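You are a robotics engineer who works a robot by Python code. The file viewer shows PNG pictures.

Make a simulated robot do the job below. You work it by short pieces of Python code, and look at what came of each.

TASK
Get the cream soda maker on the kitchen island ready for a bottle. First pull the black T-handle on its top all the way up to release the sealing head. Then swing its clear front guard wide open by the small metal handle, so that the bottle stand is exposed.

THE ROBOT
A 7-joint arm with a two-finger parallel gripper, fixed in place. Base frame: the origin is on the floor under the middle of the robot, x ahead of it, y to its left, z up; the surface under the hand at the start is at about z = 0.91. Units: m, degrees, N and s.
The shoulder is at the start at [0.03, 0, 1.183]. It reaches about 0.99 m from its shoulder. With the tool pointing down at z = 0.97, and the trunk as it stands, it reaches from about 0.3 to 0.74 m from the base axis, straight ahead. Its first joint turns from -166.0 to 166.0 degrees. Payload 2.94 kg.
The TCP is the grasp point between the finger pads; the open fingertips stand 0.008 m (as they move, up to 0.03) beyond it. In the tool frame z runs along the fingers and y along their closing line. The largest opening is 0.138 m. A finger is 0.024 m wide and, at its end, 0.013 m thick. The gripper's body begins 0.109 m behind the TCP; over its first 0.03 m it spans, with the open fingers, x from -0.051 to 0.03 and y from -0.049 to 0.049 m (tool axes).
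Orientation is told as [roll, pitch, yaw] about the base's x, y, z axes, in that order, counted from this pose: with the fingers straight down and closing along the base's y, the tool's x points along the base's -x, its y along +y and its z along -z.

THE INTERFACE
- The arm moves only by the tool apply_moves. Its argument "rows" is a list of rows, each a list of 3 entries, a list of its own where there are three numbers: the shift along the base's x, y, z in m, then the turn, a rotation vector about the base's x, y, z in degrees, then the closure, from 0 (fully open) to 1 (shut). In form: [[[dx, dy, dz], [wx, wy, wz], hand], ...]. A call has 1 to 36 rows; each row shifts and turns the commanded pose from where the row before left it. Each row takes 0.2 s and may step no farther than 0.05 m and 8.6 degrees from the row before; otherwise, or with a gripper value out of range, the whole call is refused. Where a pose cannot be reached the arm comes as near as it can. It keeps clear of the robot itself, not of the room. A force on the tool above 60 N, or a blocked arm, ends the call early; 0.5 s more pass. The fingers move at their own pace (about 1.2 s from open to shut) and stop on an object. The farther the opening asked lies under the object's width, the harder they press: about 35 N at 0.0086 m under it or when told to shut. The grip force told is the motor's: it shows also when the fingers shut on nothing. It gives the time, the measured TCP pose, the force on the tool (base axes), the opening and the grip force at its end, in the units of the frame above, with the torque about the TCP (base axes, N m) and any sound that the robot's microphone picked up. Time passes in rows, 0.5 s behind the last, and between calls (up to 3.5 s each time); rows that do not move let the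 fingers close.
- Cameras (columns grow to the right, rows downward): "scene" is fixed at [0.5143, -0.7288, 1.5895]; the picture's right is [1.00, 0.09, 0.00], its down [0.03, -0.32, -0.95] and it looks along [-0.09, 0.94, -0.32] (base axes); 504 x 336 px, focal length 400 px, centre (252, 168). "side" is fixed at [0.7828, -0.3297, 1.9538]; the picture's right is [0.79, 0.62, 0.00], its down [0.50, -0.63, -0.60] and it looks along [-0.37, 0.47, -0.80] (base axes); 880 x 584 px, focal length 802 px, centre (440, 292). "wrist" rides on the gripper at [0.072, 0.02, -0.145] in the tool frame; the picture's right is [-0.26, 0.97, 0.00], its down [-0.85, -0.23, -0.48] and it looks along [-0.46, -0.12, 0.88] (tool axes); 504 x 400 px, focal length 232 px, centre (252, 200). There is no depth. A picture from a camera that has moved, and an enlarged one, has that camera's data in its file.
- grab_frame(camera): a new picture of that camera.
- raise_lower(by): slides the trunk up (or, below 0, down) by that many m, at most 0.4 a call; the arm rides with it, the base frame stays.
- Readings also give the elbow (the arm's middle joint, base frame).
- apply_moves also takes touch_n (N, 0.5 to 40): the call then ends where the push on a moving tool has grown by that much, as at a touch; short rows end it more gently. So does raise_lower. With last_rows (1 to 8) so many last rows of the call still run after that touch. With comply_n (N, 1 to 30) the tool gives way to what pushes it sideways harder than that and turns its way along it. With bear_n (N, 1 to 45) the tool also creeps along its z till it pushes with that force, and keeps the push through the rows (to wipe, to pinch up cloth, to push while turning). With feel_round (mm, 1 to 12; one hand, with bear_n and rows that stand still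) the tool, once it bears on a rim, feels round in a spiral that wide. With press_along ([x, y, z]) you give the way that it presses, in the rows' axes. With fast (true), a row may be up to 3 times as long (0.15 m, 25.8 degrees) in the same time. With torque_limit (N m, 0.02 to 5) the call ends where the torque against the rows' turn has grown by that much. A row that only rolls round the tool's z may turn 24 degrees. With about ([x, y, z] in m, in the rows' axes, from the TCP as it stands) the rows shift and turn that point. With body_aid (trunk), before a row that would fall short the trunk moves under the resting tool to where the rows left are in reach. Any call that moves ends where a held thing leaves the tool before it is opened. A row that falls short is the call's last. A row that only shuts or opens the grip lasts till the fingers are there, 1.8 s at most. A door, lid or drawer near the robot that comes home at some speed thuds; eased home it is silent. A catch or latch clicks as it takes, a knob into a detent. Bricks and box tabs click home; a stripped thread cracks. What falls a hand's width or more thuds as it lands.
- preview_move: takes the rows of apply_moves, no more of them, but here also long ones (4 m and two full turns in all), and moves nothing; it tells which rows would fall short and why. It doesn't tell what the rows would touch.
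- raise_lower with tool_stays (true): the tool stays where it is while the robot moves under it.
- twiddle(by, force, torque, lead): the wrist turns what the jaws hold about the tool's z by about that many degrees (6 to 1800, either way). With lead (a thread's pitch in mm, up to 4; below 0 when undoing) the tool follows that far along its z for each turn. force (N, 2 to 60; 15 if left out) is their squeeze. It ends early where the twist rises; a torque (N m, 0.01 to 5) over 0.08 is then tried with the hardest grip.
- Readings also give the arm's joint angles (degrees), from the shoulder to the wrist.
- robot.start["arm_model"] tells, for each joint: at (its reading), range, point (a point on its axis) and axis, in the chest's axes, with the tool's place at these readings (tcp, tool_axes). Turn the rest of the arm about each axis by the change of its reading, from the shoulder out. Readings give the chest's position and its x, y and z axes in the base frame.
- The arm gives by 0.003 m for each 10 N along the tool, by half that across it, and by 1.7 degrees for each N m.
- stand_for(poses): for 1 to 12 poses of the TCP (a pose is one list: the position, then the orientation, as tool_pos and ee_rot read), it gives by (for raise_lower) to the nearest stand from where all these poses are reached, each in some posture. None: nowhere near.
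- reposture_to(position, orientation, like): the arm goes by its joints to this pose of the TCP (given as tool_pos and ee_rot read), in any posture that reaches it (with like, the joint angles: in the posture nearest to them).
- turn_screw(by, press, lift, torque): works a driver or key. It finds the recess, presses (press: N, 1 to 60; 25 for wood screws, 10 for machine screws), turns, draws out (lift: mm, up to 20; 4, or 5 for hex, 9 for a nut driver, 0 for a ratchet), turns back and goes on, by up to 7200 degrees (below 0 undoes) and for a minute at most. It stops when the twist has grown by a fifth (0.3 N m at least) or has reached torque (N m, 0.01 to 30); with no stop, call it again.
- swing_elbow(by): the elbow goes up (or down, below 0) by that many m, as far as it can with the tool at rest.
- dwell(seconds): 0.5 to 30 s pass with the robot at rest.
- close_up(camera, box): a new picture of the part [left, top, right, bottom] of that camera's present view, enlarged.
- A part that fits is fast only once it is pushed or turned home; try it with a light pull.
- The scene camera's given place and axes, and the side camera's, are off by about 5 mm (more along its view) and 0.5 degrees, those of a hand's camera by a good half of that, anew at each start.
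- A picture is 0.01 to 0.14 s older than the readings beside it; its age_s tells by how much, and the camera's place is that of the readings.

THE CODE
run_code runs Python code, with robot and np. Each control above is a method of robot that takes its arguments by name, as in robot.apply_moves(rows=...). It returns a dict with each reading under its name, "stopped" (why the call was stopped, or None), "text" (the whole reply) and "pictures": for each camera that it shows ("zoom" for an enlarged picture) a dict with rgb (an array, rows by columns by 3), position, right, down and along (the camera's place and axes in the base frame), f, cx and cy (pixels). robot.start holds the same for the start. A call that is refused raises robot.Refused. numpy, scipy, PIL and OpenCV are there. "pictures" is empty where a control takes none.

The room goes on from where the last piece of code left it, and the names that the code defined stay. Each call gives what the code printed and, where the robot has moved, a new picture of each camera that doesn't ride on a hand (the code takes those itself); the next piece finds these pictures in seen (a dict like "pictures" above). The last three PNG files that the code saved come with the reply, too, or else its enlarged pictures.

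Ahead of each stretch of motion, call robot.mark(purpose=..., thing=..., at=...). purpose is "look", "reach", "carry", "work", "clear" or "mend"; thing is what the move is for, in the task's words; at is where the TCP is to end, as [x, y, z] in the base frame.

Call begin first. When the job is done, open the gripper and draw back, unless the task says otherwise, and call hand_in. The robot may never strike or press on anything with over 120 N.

Request:
begin()

```text
The code runs in /workdir/runs/start0.
time_s: 0.0
tool_pos: [0.3426, 0.0852, 1.449]
ee_rot: [0.0, 0.0, 0.1]
contact_force: [-0.1, 0.2, 0.7]
wrist_torque: [-0.01, 0.04, -0.03]
width: 0.1381
grasp_force: 0.0
joint angles: [-15.1, -2.0, 0.1, 67.2, 0.0, 114.9, 15.1]
elbow: [0.0509, 0.0055, 1.5436]
trunk travel left (down, up): [-0.403, 0.051]
chest position: [-0.0001, -0.0005, 1.1828]
chest axes: [[1.0, 0.0, 0.0], [0.0, 1.0, 0.0], [0.0, 0.0, 1.0]]
at 0 s; pictures: scene, side
```

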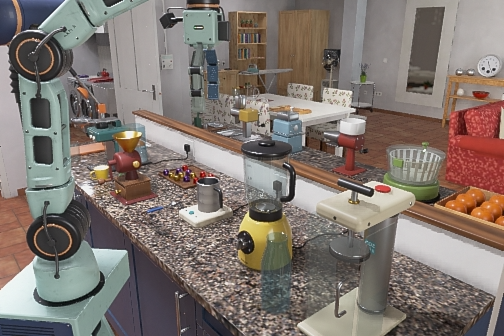

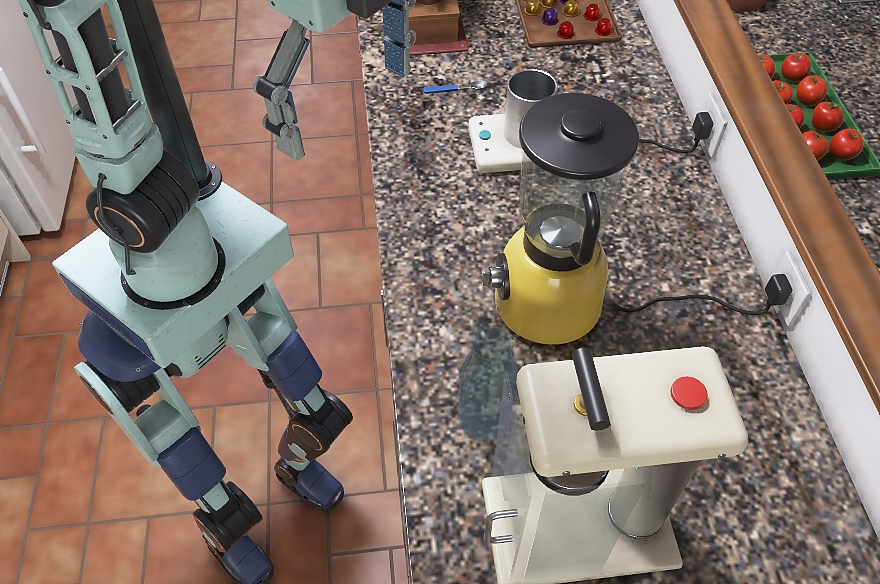

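```python
from PIL import Image
print(robot.start.keys())
print(robot.start['arm_model'])
for k,v in robot.start['pictures'].items():
    print(k,{a:b for a,b in v.items() if a!='rgb'})
def save(p,name):
    Image.fromarray(np.asarray(p['rgb']).astype(np.uint8)).save(name)
r=robot.close_up(camera='scene',box=[280,160,440,336]); zs=r['pictures']['zoom']; save(zs,'a.png'); print({a:b for a,b in zs.items() if a!='rgb'}, zs['rgb'].shape)
r=robot.close_up(camera='side',box=[450,320,770,584]); zd=r['pictures']['zoom']; save(zd,'b.png'); print({a:b for a,b in zd.items() if a!='rgb'}, zd['rgb'].shape)
r=robot.grab_frame(camera='wrist'); w0=r['pictures']['wrist']; save(w0,'c.png'); print({a:b for a,b in w0.items() if a!='rgb'})
```

```text
dict_keys(['stopped', 'text', 'time_s', 'tool_pos', 'ee_rot', 'contact_force', 'wrist_torque', 'width', 'grasp_force', 'joint angles', 'elbow', 'trunk travel left (down, up)', 'chest position', 'chest axes', 'pictures', 'arm_model'])
{'at': [-15.07, -2.02, 0.09, 67.16, -0.01, 114.86, 15.14], 'range': [[-164.0, 164.0], [-84.0, 118.0], [-147.0, 147.0], [2.0, 147.0], [-164.0, 164.0], [-115.0, 115.0], [-172.0, 172.0]], 'point': [[0.03, 0.0, -0.14], [0.03, 0.0, 0.0], [0.0263, -0.001, 0.1079], [0.0508, 0.0056, 0.361], [0.135, 0.0285, 0.4391], [0.3434, 0.0849, 0.5392], [0.3434, 0.0849, 0.4692]], 'axis': [[0.0, 0.0, -1.0], [-0.26, 0.9656, 0.0], [-0.034, -0.0092, 0.9994], [-0.2615, 0.9652, -0.0001], [0.8757, 0.2373, 0.4205], [-0.2614, 0.9652, -0.0002], [0.0001, -0.0002, -1.0]], 'slides': [False, False, False, False, False, False, False], 'tcp': [0.3434, 0.0849, 0.2672], 'tool_axes': [[-1.0, -0.0003, -0.0001], [-0.0003, 1.0, -0.0002], [0.0001, -0.0002, -1.0]]}
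scene {'position': array([ 0.5143, -0.7288,  1.5895]), 'right': array([0.9957, 0.0931, 0.    ]), 'down': array([ 0.0298, -0.3181, -0.9476]), 'along': array([-0.0883,  0.9435, -0.3195]), 'f': 399.7, 'cx': 252.0, 'cy': 168.0, 'age_s': 0.111}
wrist {'position': array([0.2708, 0.1038, 1.5935]), 'right': array([ 2.612e-01,  9.652e-01, -4.000e-04]), 'down': array([ 0.8491, -0.2295,  0.4759]), 'along': array([ 0.4592, -0.1247, -0.8795]), 'f': 232.5, 'cx': 252.0, 'cy': 200.0, 'age_s': 0.021}
side {'position': array([ 0.7828, -0.3297,  1.9538]), 'right': array([0.7854, 0.619 , 0.    ]), 'down': array([ 0.4968, -0.6304, -0.5965]), 'along': array([-0.3692,  0.4685, -0.8026]), 'f': 802.3, 'cx': 440.0, 'cy': 292.0, 'age_s': 0.079}
{'position': array([ 0.5143, -0.7288,  1.5895]), 'right': array([0.9957, 0.0931, 0.    ]), 'down': array([ 0.0298, -0.3181, -0.9476]), 'along': array([-0.0883,  0.9435, -0.3195]), 'f': 763.0, 'cx': 45.8, 'cy': 15.3, 'age_s': 0.111} (336, 504, 3)
{'position': array([ 0.7828, -0.3297,  1.9538]), 'right': array([0.7854, 0.619 , 0.    ]), 'down': array([ 0.4968, -0.6304, -0.5965]), 'along': array([-0.3692,  0.4685, -0.8026]), 'f': 1774.7, 'cx': 63.9, 'cy': -61.9, 'age_s': 0.079} (584, 880, 3)
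{'position': array([0.2708, 0.1038, 1.5935]), 'right': array([ 2.612e-01,  9.652e-01, -4.000e-04]), 'down': array([ 0.8491, -0.2295,  0.4759]), 'along': array([ 0.4592, -0.1247, -0.8795]), 'f': 232.5, 'cx': 252.0, 'cy': 200.0, 'age_s': 0.021}
at 0 s; pictures: a.png, b.png, c.png
```

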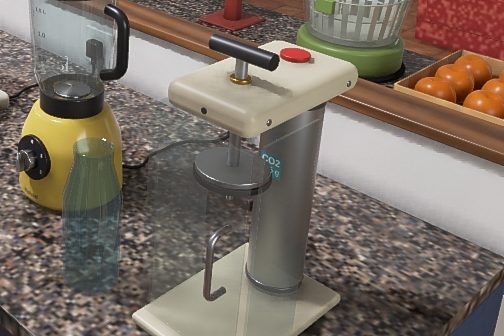

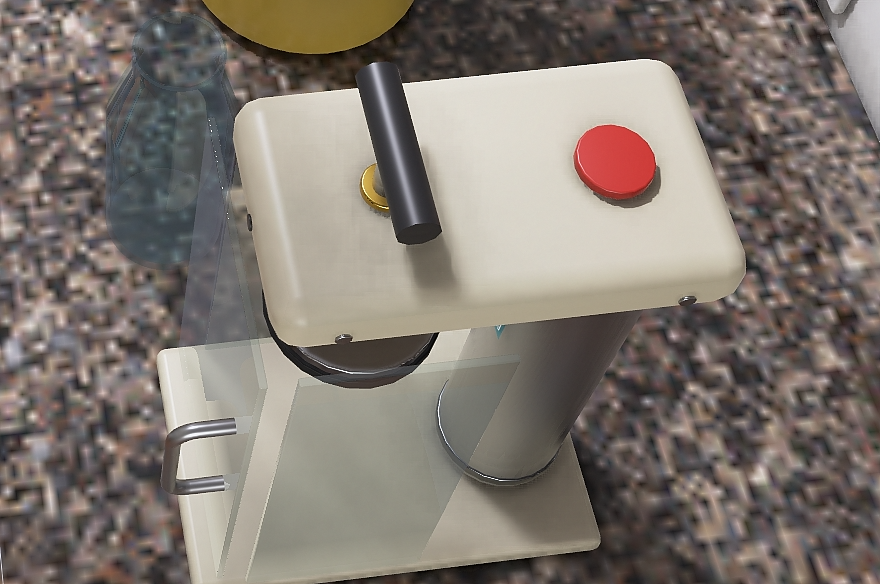

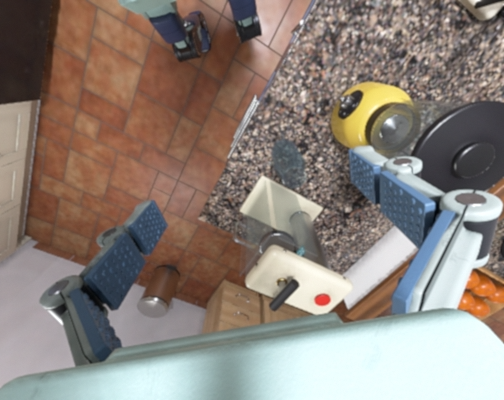

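```python
def cu(cam,box,name):
    r=robot.close_up(camera=cam,box=box); z=r['pictures']['zoom']; 
    im=Image.fromarray(np.asarray(z['rgb']).astype(np.uint8))
    if im.width<800:
        im=im.resize((im.width*2,im.height*2),Image.LANCZOS)
        z=dict(z); z['f']*=2; z['cx']=z['cx']*2; z['cy']=z['cy']*2; z['rgb']=np.array(im)
    im.save(name); print(name,z['f'],z['cx'],z['cy'],im.size); return z
s1=cu('scene',[300,165,426,249],'a.png')
s2=cu('scene',[290,240,434,336],'b.png')
w1=cu('wrist',[215,165,375,325],'c.png')
```

```text
a.png 3197.4 -384.0 24.0 (1008, 672)
b.png 2797.8 -266.0 -504.0 (1008, 672)
c.png 1162.6 289.0 175.0 (1008, 800)
at 0 s; pictures: a.png, b.png, c.png
```

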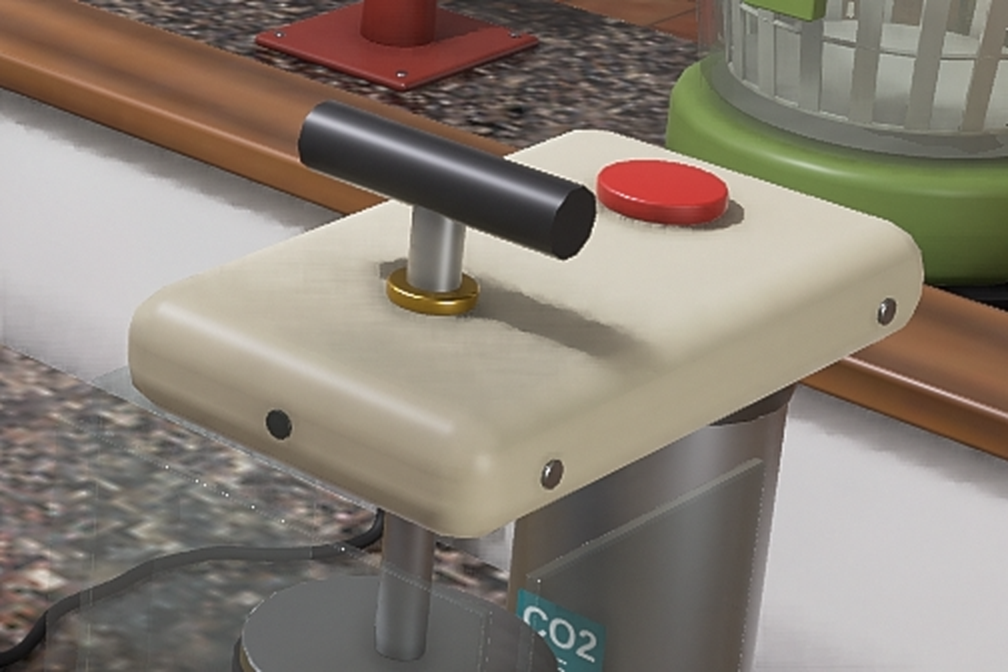

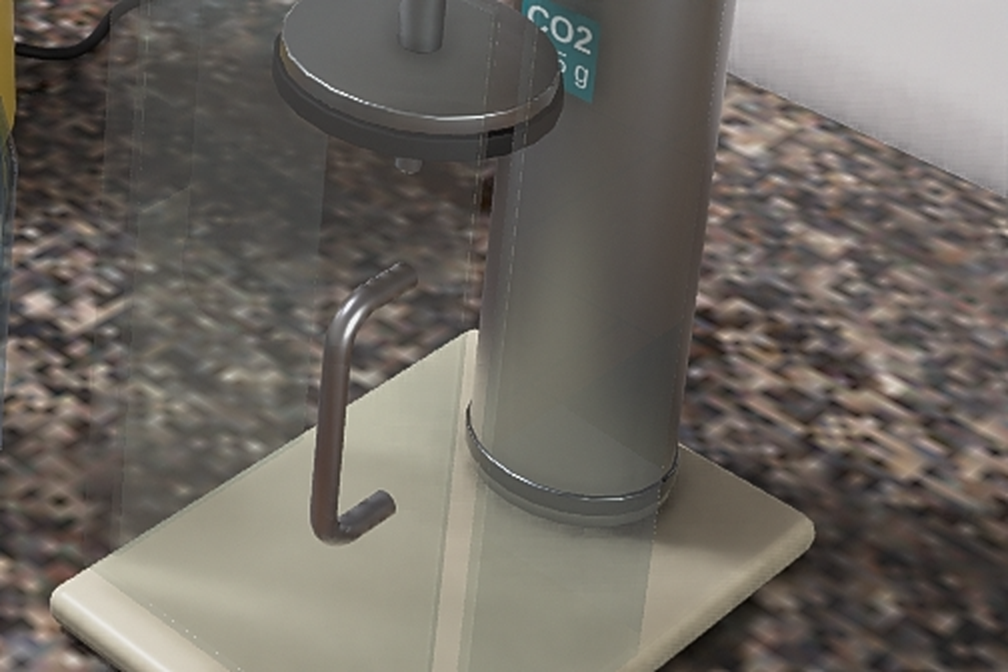

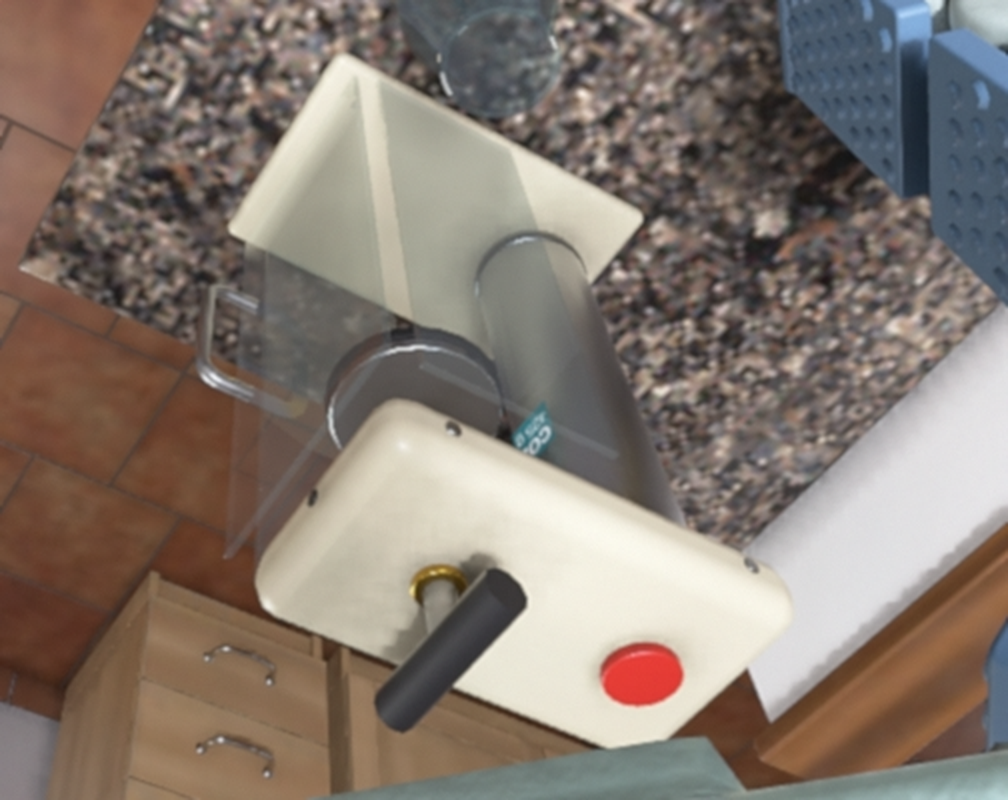

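```python
d1=cu('side',[520,330,730,470],'a.png')
d2=cu('side',[450,420,697,584],'b.png')
d3=cu('side',[420,300,667,464],'c.png')
```

```text
a.png 3346.6 -331.7 -158.5 (880, 584)
b.png 2856.8 -35.4 -455.8 (880, 584)
c.png 2856.8 71.4 -28.5 (880, 584)
at 0 s; pictures: a.png, b.png, c.png
```

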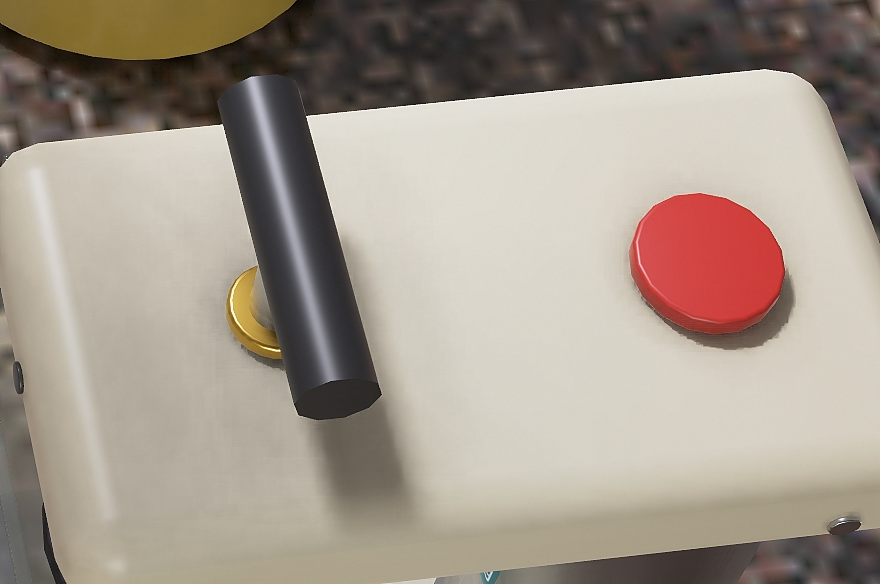

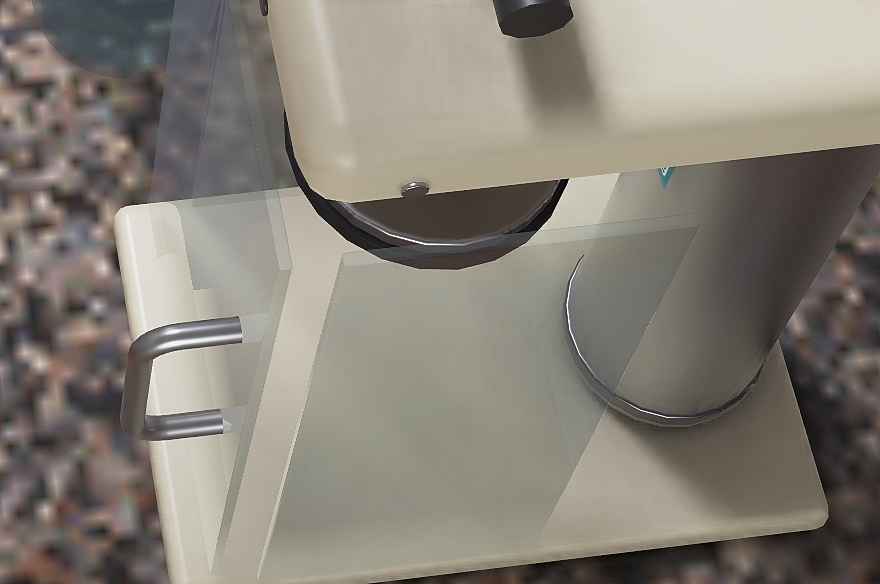

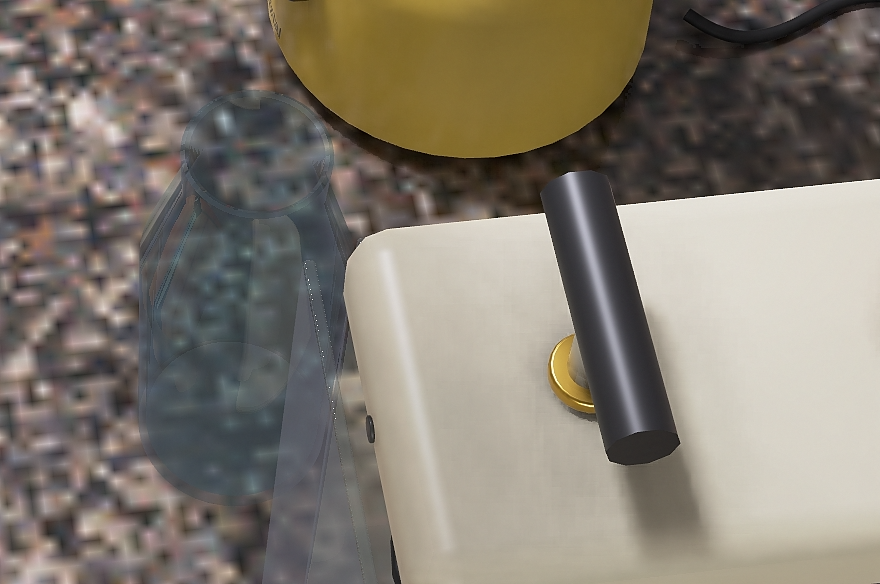

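```python
def ray(p,u,v):
    d=np.array(p['along'])+np.array(p['right'])*(u-p['cx'])/p['f']+np.array(p['down'])*(v-p['cy'])/p['f']
    return np.array(p['position'],float), d/np.linalg.norm(d)
def tri(*obs):
    A=np.zeros((3,3));b=np.zeros(3);R=[]
    for p,u,v in obs:
        o,d=ray(p,u,v);M=np.eye(3)-np.outer(d,d);A+=M;b+=M@o;R.append((o,M))
    x=np.linalg.solve(A,b)
    return x.round(4),[round(float(np.linalg.norm(M@(x-o))),4) for o,M in R]
def onz(p,u,v,z):
    o,d=ray(p,u,v);return (o+d*(z-o[2])/d[2]).round(4)
def proj(p,x):
    d=np.array(x)-p['position'];w=d@p['along']
    return (p['cx']+p['f']*(d@p['right'])/w, p['cy']+p['f']*(d@p['down'])/w)
print('T near end',tri((s1,574,222),(d1,338,399),(w1,395,711)))
print('T far end',tri((s1,318,133),(d1,259,93),(w1,502,592)))
print('button',tri((s1,663,184),(d1,711,257),(w1,643,676)))
print('collar',tri((s1,433,287),(d1,272,310),(w1,438,586)))
print('front screw',tri((s1,279,424),(d1,17,377),(w1,312,497)))
print('side screw1',tri((s1,552,474),(d2,415,190)))
print('side screw2',tri((s1,886,311),(d1,844,525)))
print('handle top root',tri((s2,403,274),(d2,241,329),(w1,262,398)))
print('handle top root',tri((s2,403,274),(d2,241,329)))
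print('handle bot root',tri((s2,385,502),(d2,222,421)))
print('handle top corner',tri((s2,340,318),(d2,143,347),(w1,206,368)))
print('handle bot corner',tri((s2,326,533),(d2,135,427),(w1,216,293)))
print('base front-left corner',tri((s2,52,597),(d2,117,210),(w1,344,55)))
print('base rear-right corner',tri((s2,812,525),(d2,826,522)))
print('base rear-left corner',tri((s2,470,331),(w1,641,214)))
print('door top free', tri((s1,495,580),(d2,285,268),(w1,228,556)))
print('door top hinge', tri((s1,105,378),(d3,310,261)))
print('side panel top front', tri((s1,533,578),(d2,343,260)))
print('side panel top rear', tri((s1,760,460),(d2,698,220)))
print('bottle top', tri((zs,93,146),(d3,256,153),(w1,498,62)))
print('bottle bottom', tri((zs,90,278),(d3,228,425)))
print('blender top', tri((robot.start['pictures']['scene'],266,145),(robot.start['pictures']['side'],581,122),(w0,475,160)))
```

```text
T near end (array([0.6851, 0.0356, 1.2827]), [0.0029, 0.0027, 0.0018])
T far end (array([0.628 , 0.0908, 1.2842]), [0.0027, 0.0023, 0.002])
button (array([0.7311, 0.1389, 1.2534]), [0.0035, 0.0027, 0.0026])
collar (array([0.656 , 0.0633, 1.2512]), [0.0035, 0.0028, 0.0026])
front screw (array([0.6135, 0.0208, 1.2304]), [0.0031, 0.0027, 0.0022])
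side screw1 (array([ 0.6787, -0.0035,  1.2339]), [0.002, 0.002])
side screw2 (array([0.7875, 0.1048, 1.2345]), [0.0018, 0.0018])
handle top root (array([ 0.6452, -0.0156,  1.113 ]), [0.003, 0.0048, 0.0031])
handle top root (array([ 0.6445, -0.0212,  1.1178]), [0.0029, 0.0029])
handle bot root (array([ 0.6449, -0.0216,  1.0393]), [0.0026, 0.0026])
handle top corner (array([ 0.6236, -0.0382,  1.1105]), [0.0038, 0.0048, 0.0024])
handle bot corner (array([ 0.6247, -0.0376,  1.038 ]), [0.0026, 0.0039, 0.0019])
base front-left corner (array([0.5494, 0.0623, 0.9243]), [0.0033, 0.0044, 0.0024])
base rear-right corner (array([0.8183, 0.1177, 0.9322]), [0.0031, 0.0031])
base rear-left corner (array([0.712 , 0.2282, 0.927 ]), [0.0032, 0.0032])
door top free (array([ 0.6594, -0.0308,  1.2122]), [0.0066, 0.0051, 0.0053])
door top hinge (array([0.5709, 0.0527, 1.2302]), [0.0004, 0.0004])
side panel top front (array([ 0.672 , -0.0248,  1.2165]), [0.002, 0.002])
side panel top rear (array([0.7418, 0.0449, 1.2167]), [0.0021, 0.0021])
bottle top (array([0.4931, 0.1404, 1.1165]), [0.0043, 0.0045, 0.0037])
bottle bottom (array([0.4961, 0.133 , 0.9247]), [0.0031, 0.0031])
blender top (array([0.451 , 0.3718, 1.2869]), [0.0006, 0.0003, 0.0004])
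at 0 s; pictures: none, as the robot has not moved
```

```python
from scipy.spatial.transform import Rotation as Rot, Slerp
from scipy.optimize import least_squares
R0=np.diag([-1.,1,-1])
def Rtool(rpy): return Rot.from_euler('xyz',rpy,degrees=True).as_matrix()@R0
def rpy_of(R): return Rot.from_matrix(R@R0.T).as_euler('xyz',degrees=True)
def Rht(head,tilt): # heading of approach, tilt from straight down
    return Rtool([0,-tilt,head])
am=robot.start['arm_model']
def fk(q,chest=np.array([0,0,1.1828])):
    R=np.eye(3);t=np.zeros(3);pts=[]
    for i in range(7):
        p=np.array(am['point'][i]);a=np.array(am['axis'][i]);a=a/np.linalg.norm(a)
        pts.append(R@p+t+chest)
        Ri=Rot.from_rotvec(a*np.radians(q[i]-am['at'][i])).as_matrix()
        t=R@(p-Ri@p)+t;R=R@Ri
    return R@np.array(am['tcp'])+t+chest, R@np.array(am['tool_axes']).T, np.array(pts)
state=dict(robot.start)
def cur(): return np.array(state['tool_pos'],float),Rtool(state['ee_rot'])
def rows_from(poses,p0,Rr):
    rows=[]
    for p,R,h in poses:
        rows.append([[float(x) for x in (p-p0)],[float(x) for x in Rot.from_matrix(R@Rr.T).as_rotvec(degrees=True)],float(h)])
        p0,Rr=p,R
    return rows
T=np.array([0.6565,0.0632,1.2835])
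p0,Rr=cur()
for tilt in (25,35,45):
    R=Rht(-45,tilt);g=T-0.016*R[:,2]
    r=robot.preview_move(rows=rows_from([(g-0.07*R[:,2],R,.5),(g,R,.5),(g+[0,0,.07],R,.5),(g+[0,0,.07]-0.06*R[:,2],R,.5)],p0,Rr))
    print(tilt,r['text'])
print(r.keys())
```

```text
25 would fall short: row 4 (row 4: the arm is stretched; short by 0.045 m and 0.0 degrees; the last pose is in reach with the trunk moved by 0.05 m; with body_aid the robot looks for a place from which the rows are in reach)
35 every row is in reach
45 every row is in reach
dict_keys(['stopped', 'text', 'every row is in reach', 'pictures'])
at 0 s; pictures: scene, side
```

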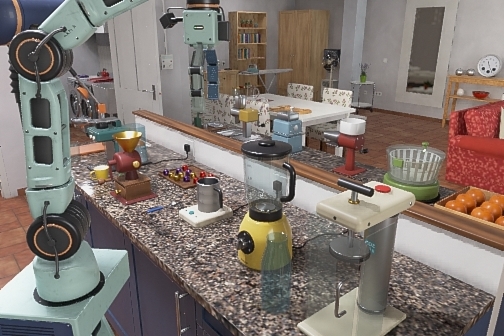

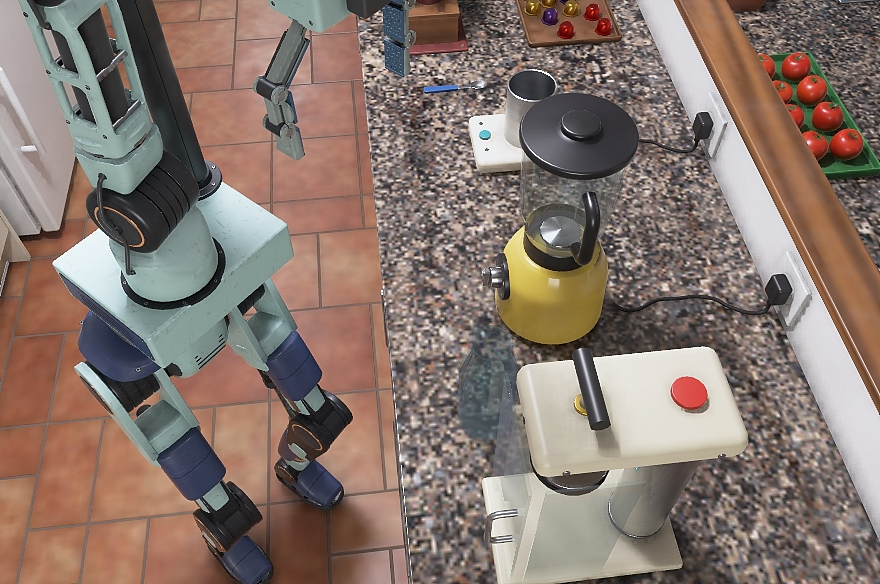

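```python
Hh=np.array([0.571,0.058,1.075]); B0=np.array([0.624,-0.038,1.075])
def Rz(a): return Rot.from_euler('z',a,degrees=True).as_matrix()
R1=Rht(-45,38);g1=T-0.016*R1[:,2]
first=[(g1-0.07*R1[:,2],R1,.5),(g1,R1,.5),(g1+[0,0,.06],R1,.5),(g1+[0,0,.06]-0.05*R1[:,2],R1,.5)]
for tilt in (45,55,65,75):
  for h0,h1 in ((45,-45),(30,-35),(15,-25)):
    R=Rht(h0,tilt);g=B0-0.018*R[:,2]
    ps=first+[(np.array([0.5,-0.03,1.3]),Rht((h0-45)/2,(38+tilt)/2),.6),(g-0.07*R[:,2],R,.6),(g,R,.6)]
    for a in np.linspace(0,110,12)[1:]:
        R=Rht(h0+(h1-h0)*a/110,tilt);b=Hh+Rz(-a)@(B0-Hh)
        ps.append((b-0.018*R[:,2],R,1))
    ps.append((b-0.07*R[:,2],R,1))
    r=robot.preview_move(rows=rows_from(ps,p0,Rr))
    print(tilt,h0,h1,r['text'])
```

```text
45 45 -45 every row is in reach
45 30 -35 every row is in reach
45 15 -25 every row is in reach
55 45 -45 would fall short: row 13, 14, 15, 16, 17, 18, 19 (row 13: joint 4 at its end (1 is at the shoulder); short by 0.014 m and 5.0 degrees; another posture of the arm reaches the last pose; with body_aid the robot looks for a place from which the rows are in reach)
55 30 -35 would fall short: row 13, 14, 15, 16, 17, 18, 19 (row 13: joint 4 at its end (1 is at the shoulder); short by 0.016 m and 4.0 degrees; another posture of the arm reaches the last pose; with body_aid the robot looks for a place from which the rows are in reach)
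55 15 -25 would fall short: row 13, 14, 15, 16, 17, 18, 19 (row 13: joint 4 at its end (1 is at the shoulder); short by 0.017 m and 3.0 degrees; the last pose is in reach with the trunk moved by -0.05 m; with body_aid the robot looks for a place from which the rows are in reach)
65 45 -45 would fall short: row 12, 13, 14, 15, 16, 17, 18, 19 (row 12: joint 4 at its end (1 is at the shoulder); short by 0.014 m and 5.0 degrees; another posture of the arm reaches the last pose; with body_aid the robot looks for a place from which the rows are in reach)
65 30 -35 would fall short: row 12, 13, 14, 15, 16, 17, 18, 19 (row 12: joint 4 at its end (1 is at the shoulder); short by 0.02 m and 5.0 degrees; another posture of the arm reaches the last pose; with body_aid the robot looks for a place from which the rows are in reach)
65 15 -25 would fall short: row 11, 12, 13, 14, 15, 16, 17, 18, 19 (row 11: joint 4 at its end (1 is at the shoulder); short by 0.005 m and 1.0 degrees; the last pose is in reach with the trunk moved by -0.1 m; with body_aid the robot looks for a place from which the rows are in reach)
75 45 -45 would fall short: row 12, 13, 14, 15, 16, 17, 18, 19 (row 12: joint 4 at its end (1 is at the shoulder); short by 0.021 m and 8.0 degrees; another posture of the arm reaches the last pose; with body_aid the robot looks for a place from which the rows are in reach)
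75 30 -35 would fall short: row 11, 12, 13, 14, 15, 16, 17, 18, 19 (row 11: joint 4 at its end (1 is at the shoulder); short by 0.008 m and 2.0 degrees; another posture of the arm reaches the last pose; with body_aid the robot looks for a place from which the rows are in reach)
75 15 -25 would fall short: row 11, 12, 13, 14, 15, 16, 17, 18, 19 (row 11: joint 4 at its end (1 is at the shoulder); short by 0.018 m and 3.0 degrees; the last pose is in reach with the trunk moved by -0.2 m; with body_aid the robot looks for a place from which the rows are in reach)
at 0 s; pictures: scene, side
```

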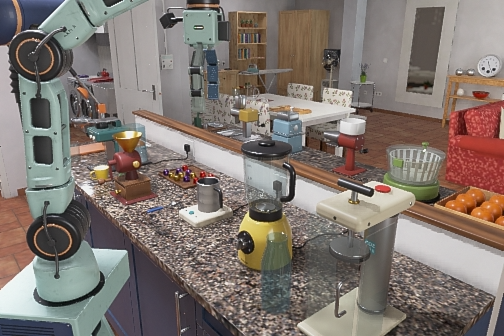

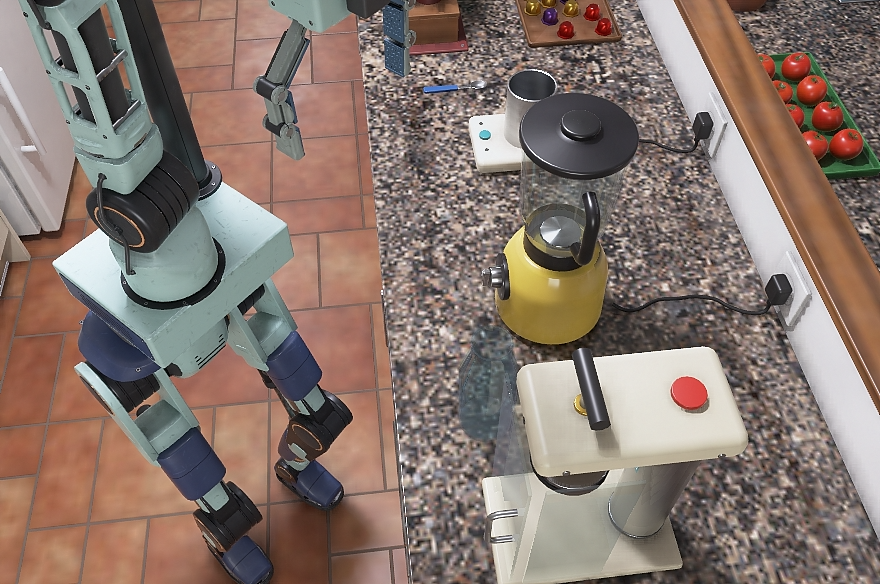

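```python
def show(r):
    print(r['text'])
def do(rows,**k):
    r=robot.apply_moves(rows=rows,**k); state.update({a:b for a,b in r.items() if a!='pictures'}); show(r); return r
def ease(t): return t*t*(3-2*t)
def line(pa,Ra,ha,pb,Rb,hb,n):
    sl=Slerp([0,1],Rot.from_matrix([Ra,Rb]))
    return [(pa+(pb-pa)*ease(t),sl(ease(t)).as_matrix(),ha+(hb-ha)*t) for t in np.linspace(0,1,n+1)[1:]]
R1=Rht(-45,40); g1=T-0.016*R1[:,2]; pre1=g1-0.06*R1[:,2]
robot.mark(purpose='reach',thing='black T-handle',at=[float(x) for x in g1])
p0,Rr=cur()
r=do(rows_from(line(p0,Rr,0,pre1,R1,0.6,12),p0,Rr))
cmd=(pre1,R1)
def gw(name):
    z=dict(robot.grab_frame(camera='wrist')['pictures']['wrist'])
    im=Image.fromarray(np.asarray(z['rgb']).astype(np.uint8)); im=im.resize((im.width*2,im.height*2),Image.LANCZOS)
    z['f']*=2;z['cx']*=2;z['cy']*=2;z['rgb']=np.array(im);im.save(name);return z
w2=gw('a.png')
```

```text
time_s: 2.8
tool_pos: [0.6232, 0.0991, 1.3427]
ee_rot: [0.1, -40.0, -45.0]
contact_force: [0.6, 0.6, -0.3]
wrist_torque: [0.0, 0.02, -0.01]
width: 0.0555
grasp_force: 0.1
joint angles: [-25.6, 22.8, -0.4, 64.4, -37.7, 79.7, 72.9]
elbow: [0.1839, 0.0748, 1.5012]
joints allow a turn about the tool's z of: [100.0, -250.0]
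trunk travel left (down, up): [-0.403, 0.051]
chest position: [-0.0003, -0.0007, 1.1828]
chest axes: [[1.0, 0.0, 0.0002], [0.0, 1.0, 0.0002], [-0.0002, -0.0002, 1.0]]
at 3 s; pictures: scene, side, a.png
```

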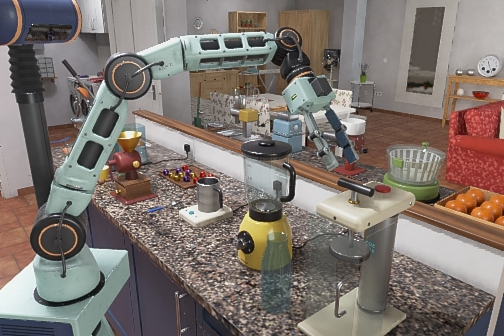

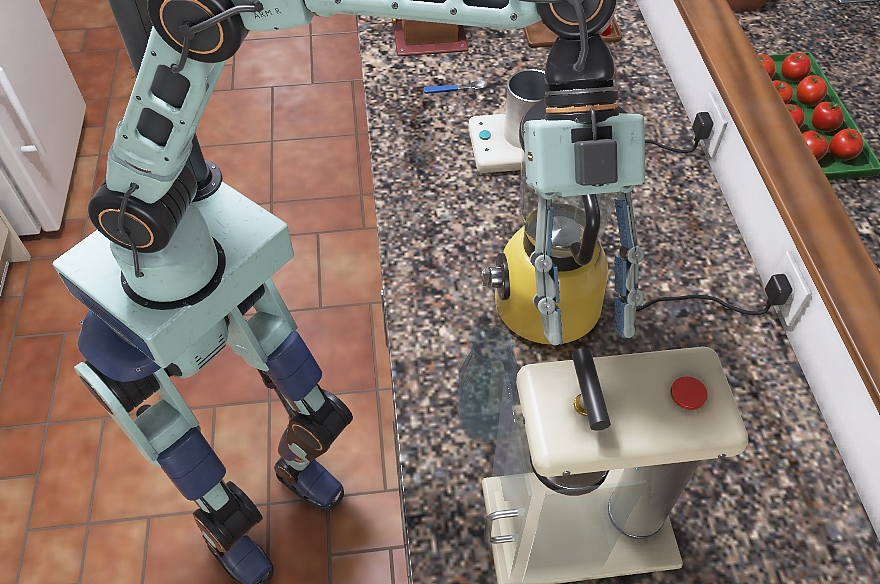

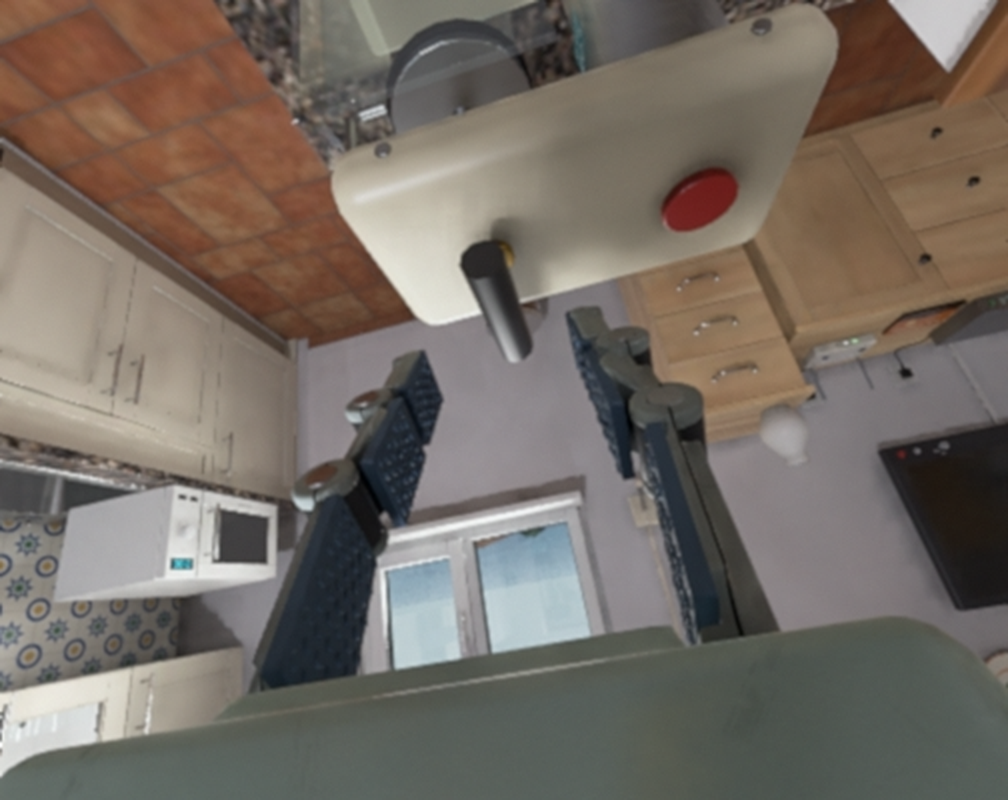

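```python
w3=cu('wrist',[185,100,325,211],'a.png')
d4=cu('side',[500,290,710,430],'b.png')
s3=cu('scene',[295,135,400,205],'c.png')
p,R=cur()
for s in (-1,1):
    for xx in (-0.012,0.012):
        x=p+R@np.array([xx,s*0.0555/2,0.027]);print(s,xx,np.round(proj(w3,x)),np.round(proj(d4,x)),np.round(proj(s3,x)))
for x in ([0.628,0.0908,1.2842],[0.6851,0.0356,1.2827]): print(np.round(proj(w3,x)),np.round(proj(d4,x)),np.round(proj(s3,x)))
```

```text
a.png 1674.2 482.4 720.4 (1008, 800)
b.png 3346.6 -248.3 8.3 (880, 584)
c.png 3837.0 -412.8 316.8 (1008, 672)
-1 -0.012 [286. 731.] [273. 218.] [437. 309.]
-1 0.012 [218. 548.] [248. 187.] [364. 355.]
1 -0.012 [752. 618.] [517. 193.] [595. 258.]
1 0.012 [710. 421.] [484. 163.] [522. 303.]
[398. 274.] [338. 251.] [432. 459.]
[527. 556.] [422. 553.] [738. 568.]
at 3 s; pictures: a.png, b.png, c.png
```

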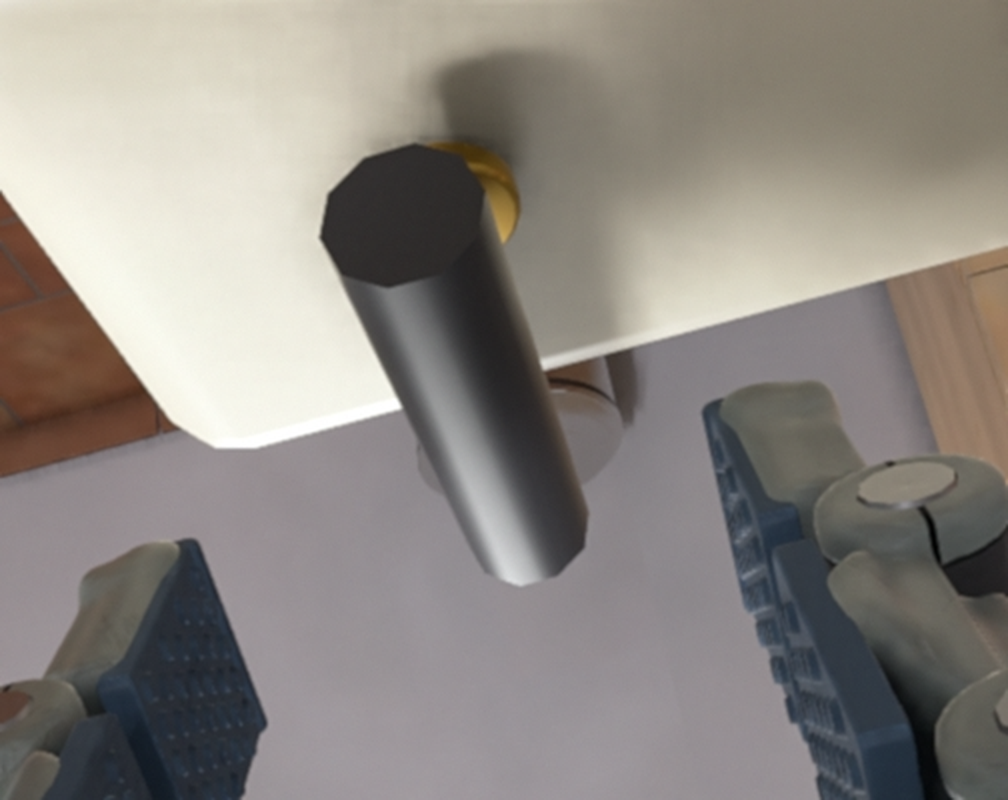

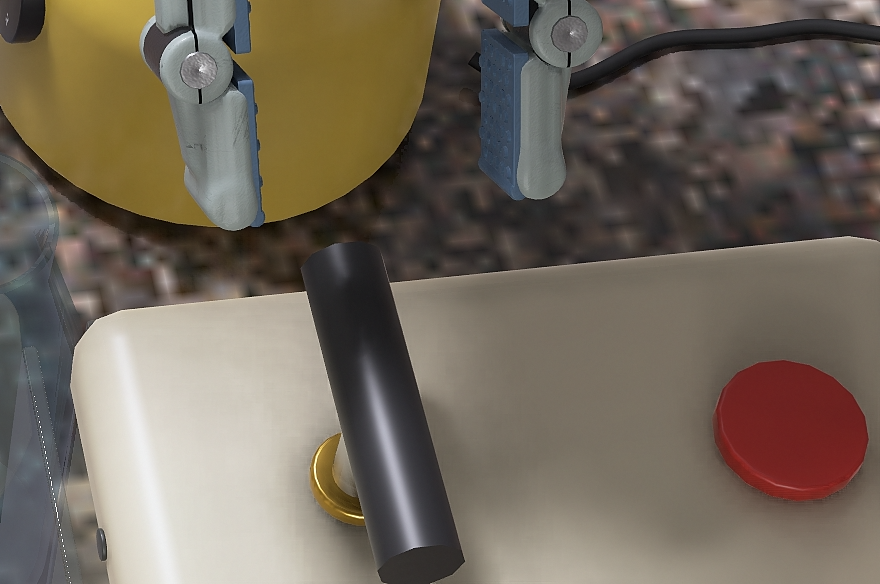

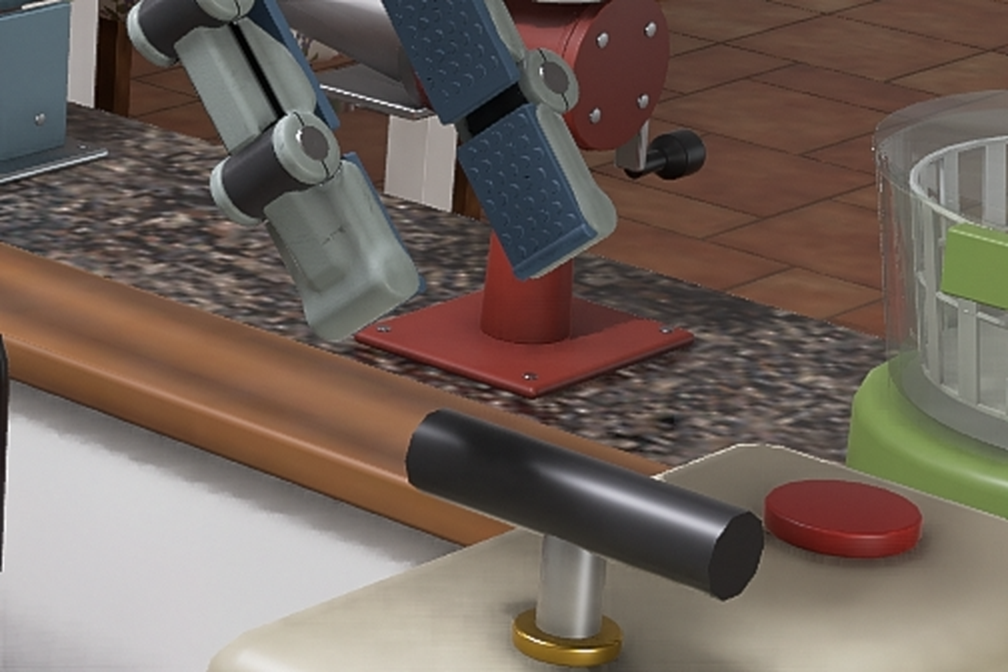

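```python
pT,RT=cur()
for z in (s1,s2,s3,zs): z['cam']='scene'
for z in (d1,d2,d3,d4,zd): z['cam']='side'
for z in (w0,w1,w2,w3): z['cam']='wrist'
feat={
'Tnear':[(s1,574,222),(d1,338,399),(w1,395,711),(w3,533,528)],
'Tfar':[(s1,319,134),(d1,260,94),(w1,502,592),(w3,402,215)],
'button':[(s1,663,184),(d1,711,257),(w1,643,676),(w2,701,201)],
'fscrew':[(s1,279,424),(d1,17,377),(w1,312,497)],
'rs1':[(s1,552,474),(d2,415,190)],
'rs2':[(s1,886,311),(d1,844,525)],
'ls1':[(w1,453,429),(w2,382,150)],
'ls2':[(w1,752,566),(w2,761,27)],
'htroot':[(s2,403,274),(d2,241,329)],
'hbroot':[(s2,385,502),(d2,222,421)],
'htc':[(s2,343,315),(d2,145,345),(w1,207,370)],
'hbc':[(s2,328,532),(d2,136,426),(w1,217,293)],
'bfl':[(s2,52,597),(d2,117,210),(w1,344,55)],
'brr':[(s2,812,525),(d2,826,522)],
'doorfree':[(s1,495,580),(d2,285,268),(w1,228,556)],
'sptf':[(s1,533,578),(d2,343,260)],
'sptr':[(s1,760,460),(d2,698,220)],
'bottletop':[(zs,93,146),(d3,256,153),(w1,498,62)],
}
tips=[(w3,194,540,-1,1),(w3,267,724,-1,-1),(w3,703,408,1,1),(d4,263,224,-1,-1),(d4,516,200,1,-1),(d4,481,168,1,1),(s3,518,276,1,1),(s3,588,228,1,-1),(s3,427,287,-1,-1)]
cams=['scene','side','wrist']
def corr(p,c):
    e=c[cams.index(p['cam'])]
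    M=np.array([p['right'],p['down'],p['along']]).T
    M2=M@Rot.from_rotvec(e[3:]).as_matrix()
    q=dict(p);q['position']=p['position']+M@e[:3];q['right'],q['down'],q['along']=M2.T;return q
def perr(p,u,v,x):
    w=(x-p['position'])@p['along'];a=proj(p,x);return np.array([a[0]-u,a[1]-v])*w/p['f']
def BA(verbose=True):
    names=list(feat)
    x0=np.r_[np.zeros(18),0.027,0.028,np.concatenate([tri(*feat[n])[0] for n in names])]
    def res(x):
        c=x[:18].reshape(3,6);o=[]
        for i,s in enumerate((1,1,.55)):
            o+=list(c[i,:3]/(np.array([.004,.004,.007])*s))+list(c[i,3:]/np.radians(.4*s))
        for p,u,v,sy,sx in tips:
            o+=list(perr(corr(p,c),u,v,pT+RT@np.array([sx*.012,sy*x[19],x[18]]))/.0007)
        for i,n in enumerate(names):
            for p,u,v in feat[n]: o+=list(perr(corr(p,c),u,v,x[20+3*i:23+3*i])/.0007)
        return np.array(o)
    s=least_squares(res,x0,loss='soft_l1',x_scale=0.003)
    c=s.x[:18].reshape(3,6);P={n:s.x[20+3*i:23+3*i] for i,n in enumerate(names)}
    if verbose:
        print(np.round(c[:,:3]*1000,1),np.round(np.degrees(c[:,3:]),2),s.x[18:20])
        for n in names: print(n,P[n].round(4),[round(float(np.linalg.norm(perr(corr(p,c),u,v,P[n])))*1000,1) for p,u,v in feat[n]])
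    return c,P
C,P=BA()
Tn=(P['Tnear']+P['Tfar'])/2;dd=P['Tnear']-P['Tfar'];print(Tn,np.degrees(np.arctan2(dd[1],dd[0])),np.linalg.norm(dd), RT.T@(Tn-pT))
for a,b in (('rs1','rs2'),('ls1','ls2'),('fscrew','button')):
    dd=P[b]-P[a];print(np.degrees(np.arctan2(dd[1],dd[0])))
```

```text
[[ 3.5  1.4 -1.5]
 [-0.1  2.2  3.4]
 [ 1.8  0.2  2.6]] [[-0.46 -0.12 -0.2 ]
 [ 0.06  0.15 -0.38]
 [-0.05 -0.04 -0.  ]] [0.02859085 0.02849093]
Tnear [0.6879 0.0369 1.2782] [0.4, 0.4, 0.3, 0.5]
Tfar [0.6307 0.0928 1.2783] [0.5, 1.0, 1.3, 0.4]
button [0.7337 0.141  1.248 ] [0.8, 0.5, 0.4, 0.3]
fscrew [0.6163 0.0221 1.2249] [0.3, 0.3, 0.4]
rs1 [0.6813 0.0015 1.2245] [0.1, 0.1]
rs2 [0.7908 0.1118 1.2246] [0.6, 0.6]
ls1 [0.5936 0.0868 1.2262] [0.2, 0.2]
ls2 [0.7029 0.1974 1.2267] [0.2, 0.2]
htroot [ 0.6474 -0.0155  1.1061] [0.6, 0.6]
hbroot [ 0.6481 -0.0153  1.0255] [0.2, 0.2]
htc [ 0.6275 -0.0366  1.1053] [0.4, 1.3, 0.7]
hbc [ 0.6286 -0.0358  1.0306] [0.6, 0.6, 1.5]
bfl [0.5529 0.0643 0.9147] [0.2, 0.2, 0.0]
brr [0.8239 0.1279 0.915 ] [0.0, 0.0]
doorfree [ 0.6632 -0.0302  1.2046] [6.1, 0.5, 2.4]
sptf [ 0.6747 -0.0199  1.207 ] [0.1, 0.1]
sptr [0.745  0.0509 1.2069] [0.2, 0.2]
bottletop [0.4958 0.1423 1.1087] [1.0, 1.1, 1.7]
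[0.65929369 0.06483112 1.27824478] -44.30493616280346 0.07994654443192495 [0.00331736 0.00114834 0.08135885]
45.18817845787618
45.35925816712178
45.37767254968795
at 3 s; pictures: none, as the robot has not moved
```

```python
T=Tn.copy(); g1=T-0.014*R1[:,2]
robot.mark(purpose='reach',thing='black T-handle',at=[float(x) for x in g1])
p,R=cur()
ps=line(p,R1,0.6,g1,R1,0.72,5)
rows=rows_from(ps,p,R1)+[[[0,0,0],[0,0,0],1.0]]
r=do(rows)
d5=cu('side',[500,300,710,440],'b.png')
s4=cu('scene',[305,150,410,220],'c.png')
```

```text
time_s: 4.8
tool_pos: [0.6521, 0.0687, 1.2906]
ee_rot: [0.0, -40.0, -45.0]
contact_force: [0.2, 0.3, 0.1]
wrist_torque: [0.05, -0.08, 0.03]
width: 0.0199
grasp_force: 34.7
joint angles: [-22.3, 25.1, -1.7, 69.7, -37.6, 71.1, 74.1]
elbow: [0.1993, 0.0683, 1.4948]
joints allow a turn about the tool's z of: [100.0, -250.0]
trunk travel left (down, up): [-0.403, 0.051]
chest position: [-0.0001, -0.0005, 1.1828]
chest axes: [[1.0, 0.0, 0.0], [0.0, 1.0, 0.0], [0.0, 0.0, 1.0]]
b.png 3346.6 -248.3 -33.4 (880, 584)
c.png 3837.0 -508.8 172.8 (1008, 672)
at 5 s; pictures: scene, side, b.png, c.png
```

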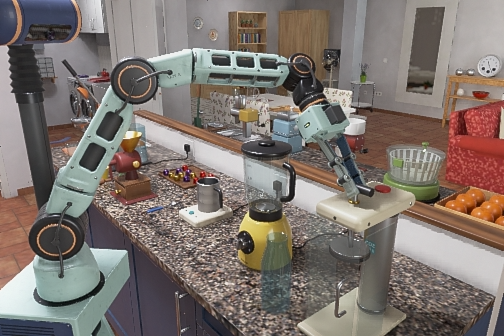

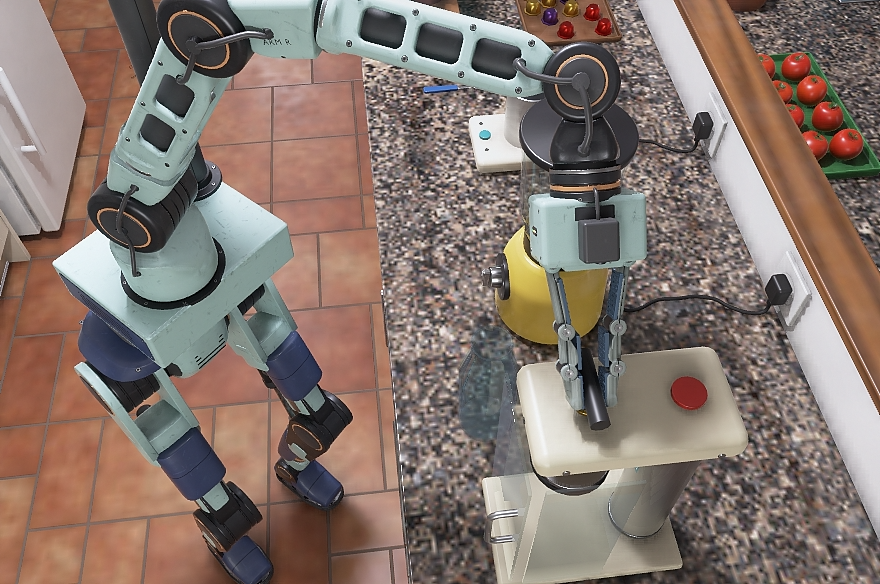

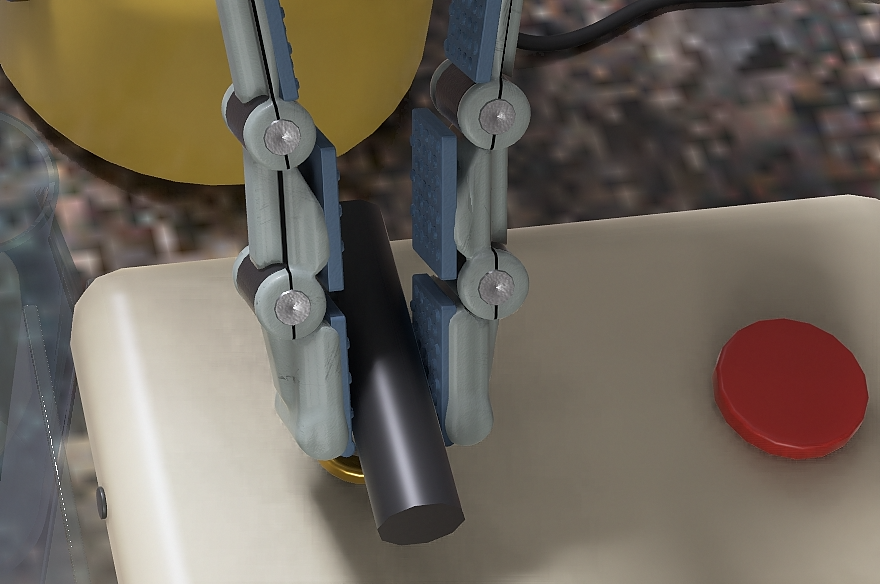

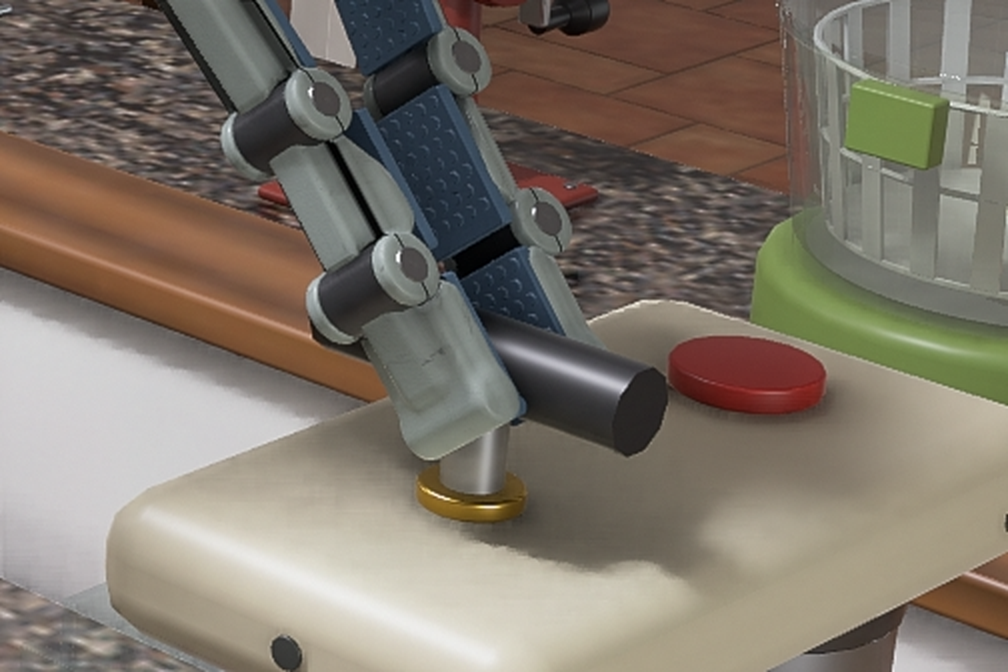

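```python
p,R=cur(); pg=p.copy()
robot.mark(purpose='work',thing='black T-handle',at=[float(x) for x in p+[0,0,0.06]])
r=do([[[0,0,0.005],[0,0,0],1.0]]*15,touch_n=14)
print(cur()[0]-pg)
s5=cu('scene',[290,145,440,275],'c.png')
s6=cu('scene',[290,240,434,336],'b.png')
```

```text
time_s: 8.4
tool_pos: [0.6539, 0.0691, 1.3514]
ee_rot: [-0.3, -38.8, -44.7]
contact_force: [-3.0, -1.6, -10.7]
wrist_torque: [0.21, 0.14, 0.1]
width: 0.0199
grasp_force: 34.9
joint angles: [-21.4, 27.0, -1.2, 56.1, -34.9, 80.6, 66.1]
elbow: [0.2094, 0.0687, 1.4875]
joints allow a turn about the tool's z of: [110.0, -240.0]
trunk travel left (down, up): [-0.403, 0.051]
chest position: [0.0005, 0.0003, 1.1831]
chest axes: [[1.0, 0.0, -0.0009], [0.0, 1.0, 0.0001], [0.0009, -0.0001, 1.0]]
stopped in row 15: the force on the tool changed by as much as was asked; the commanded pose now lies on the row's line, as far along as the tool got
[0.0018 0.0004 0.0608]
c.png 2066.0 -80.2 118.8 (1008, 672)
b.png 2797.8 -266.0 -504.0 (1008, 672)
at 8 s; pictures: scene, side, c.png, b.png
```

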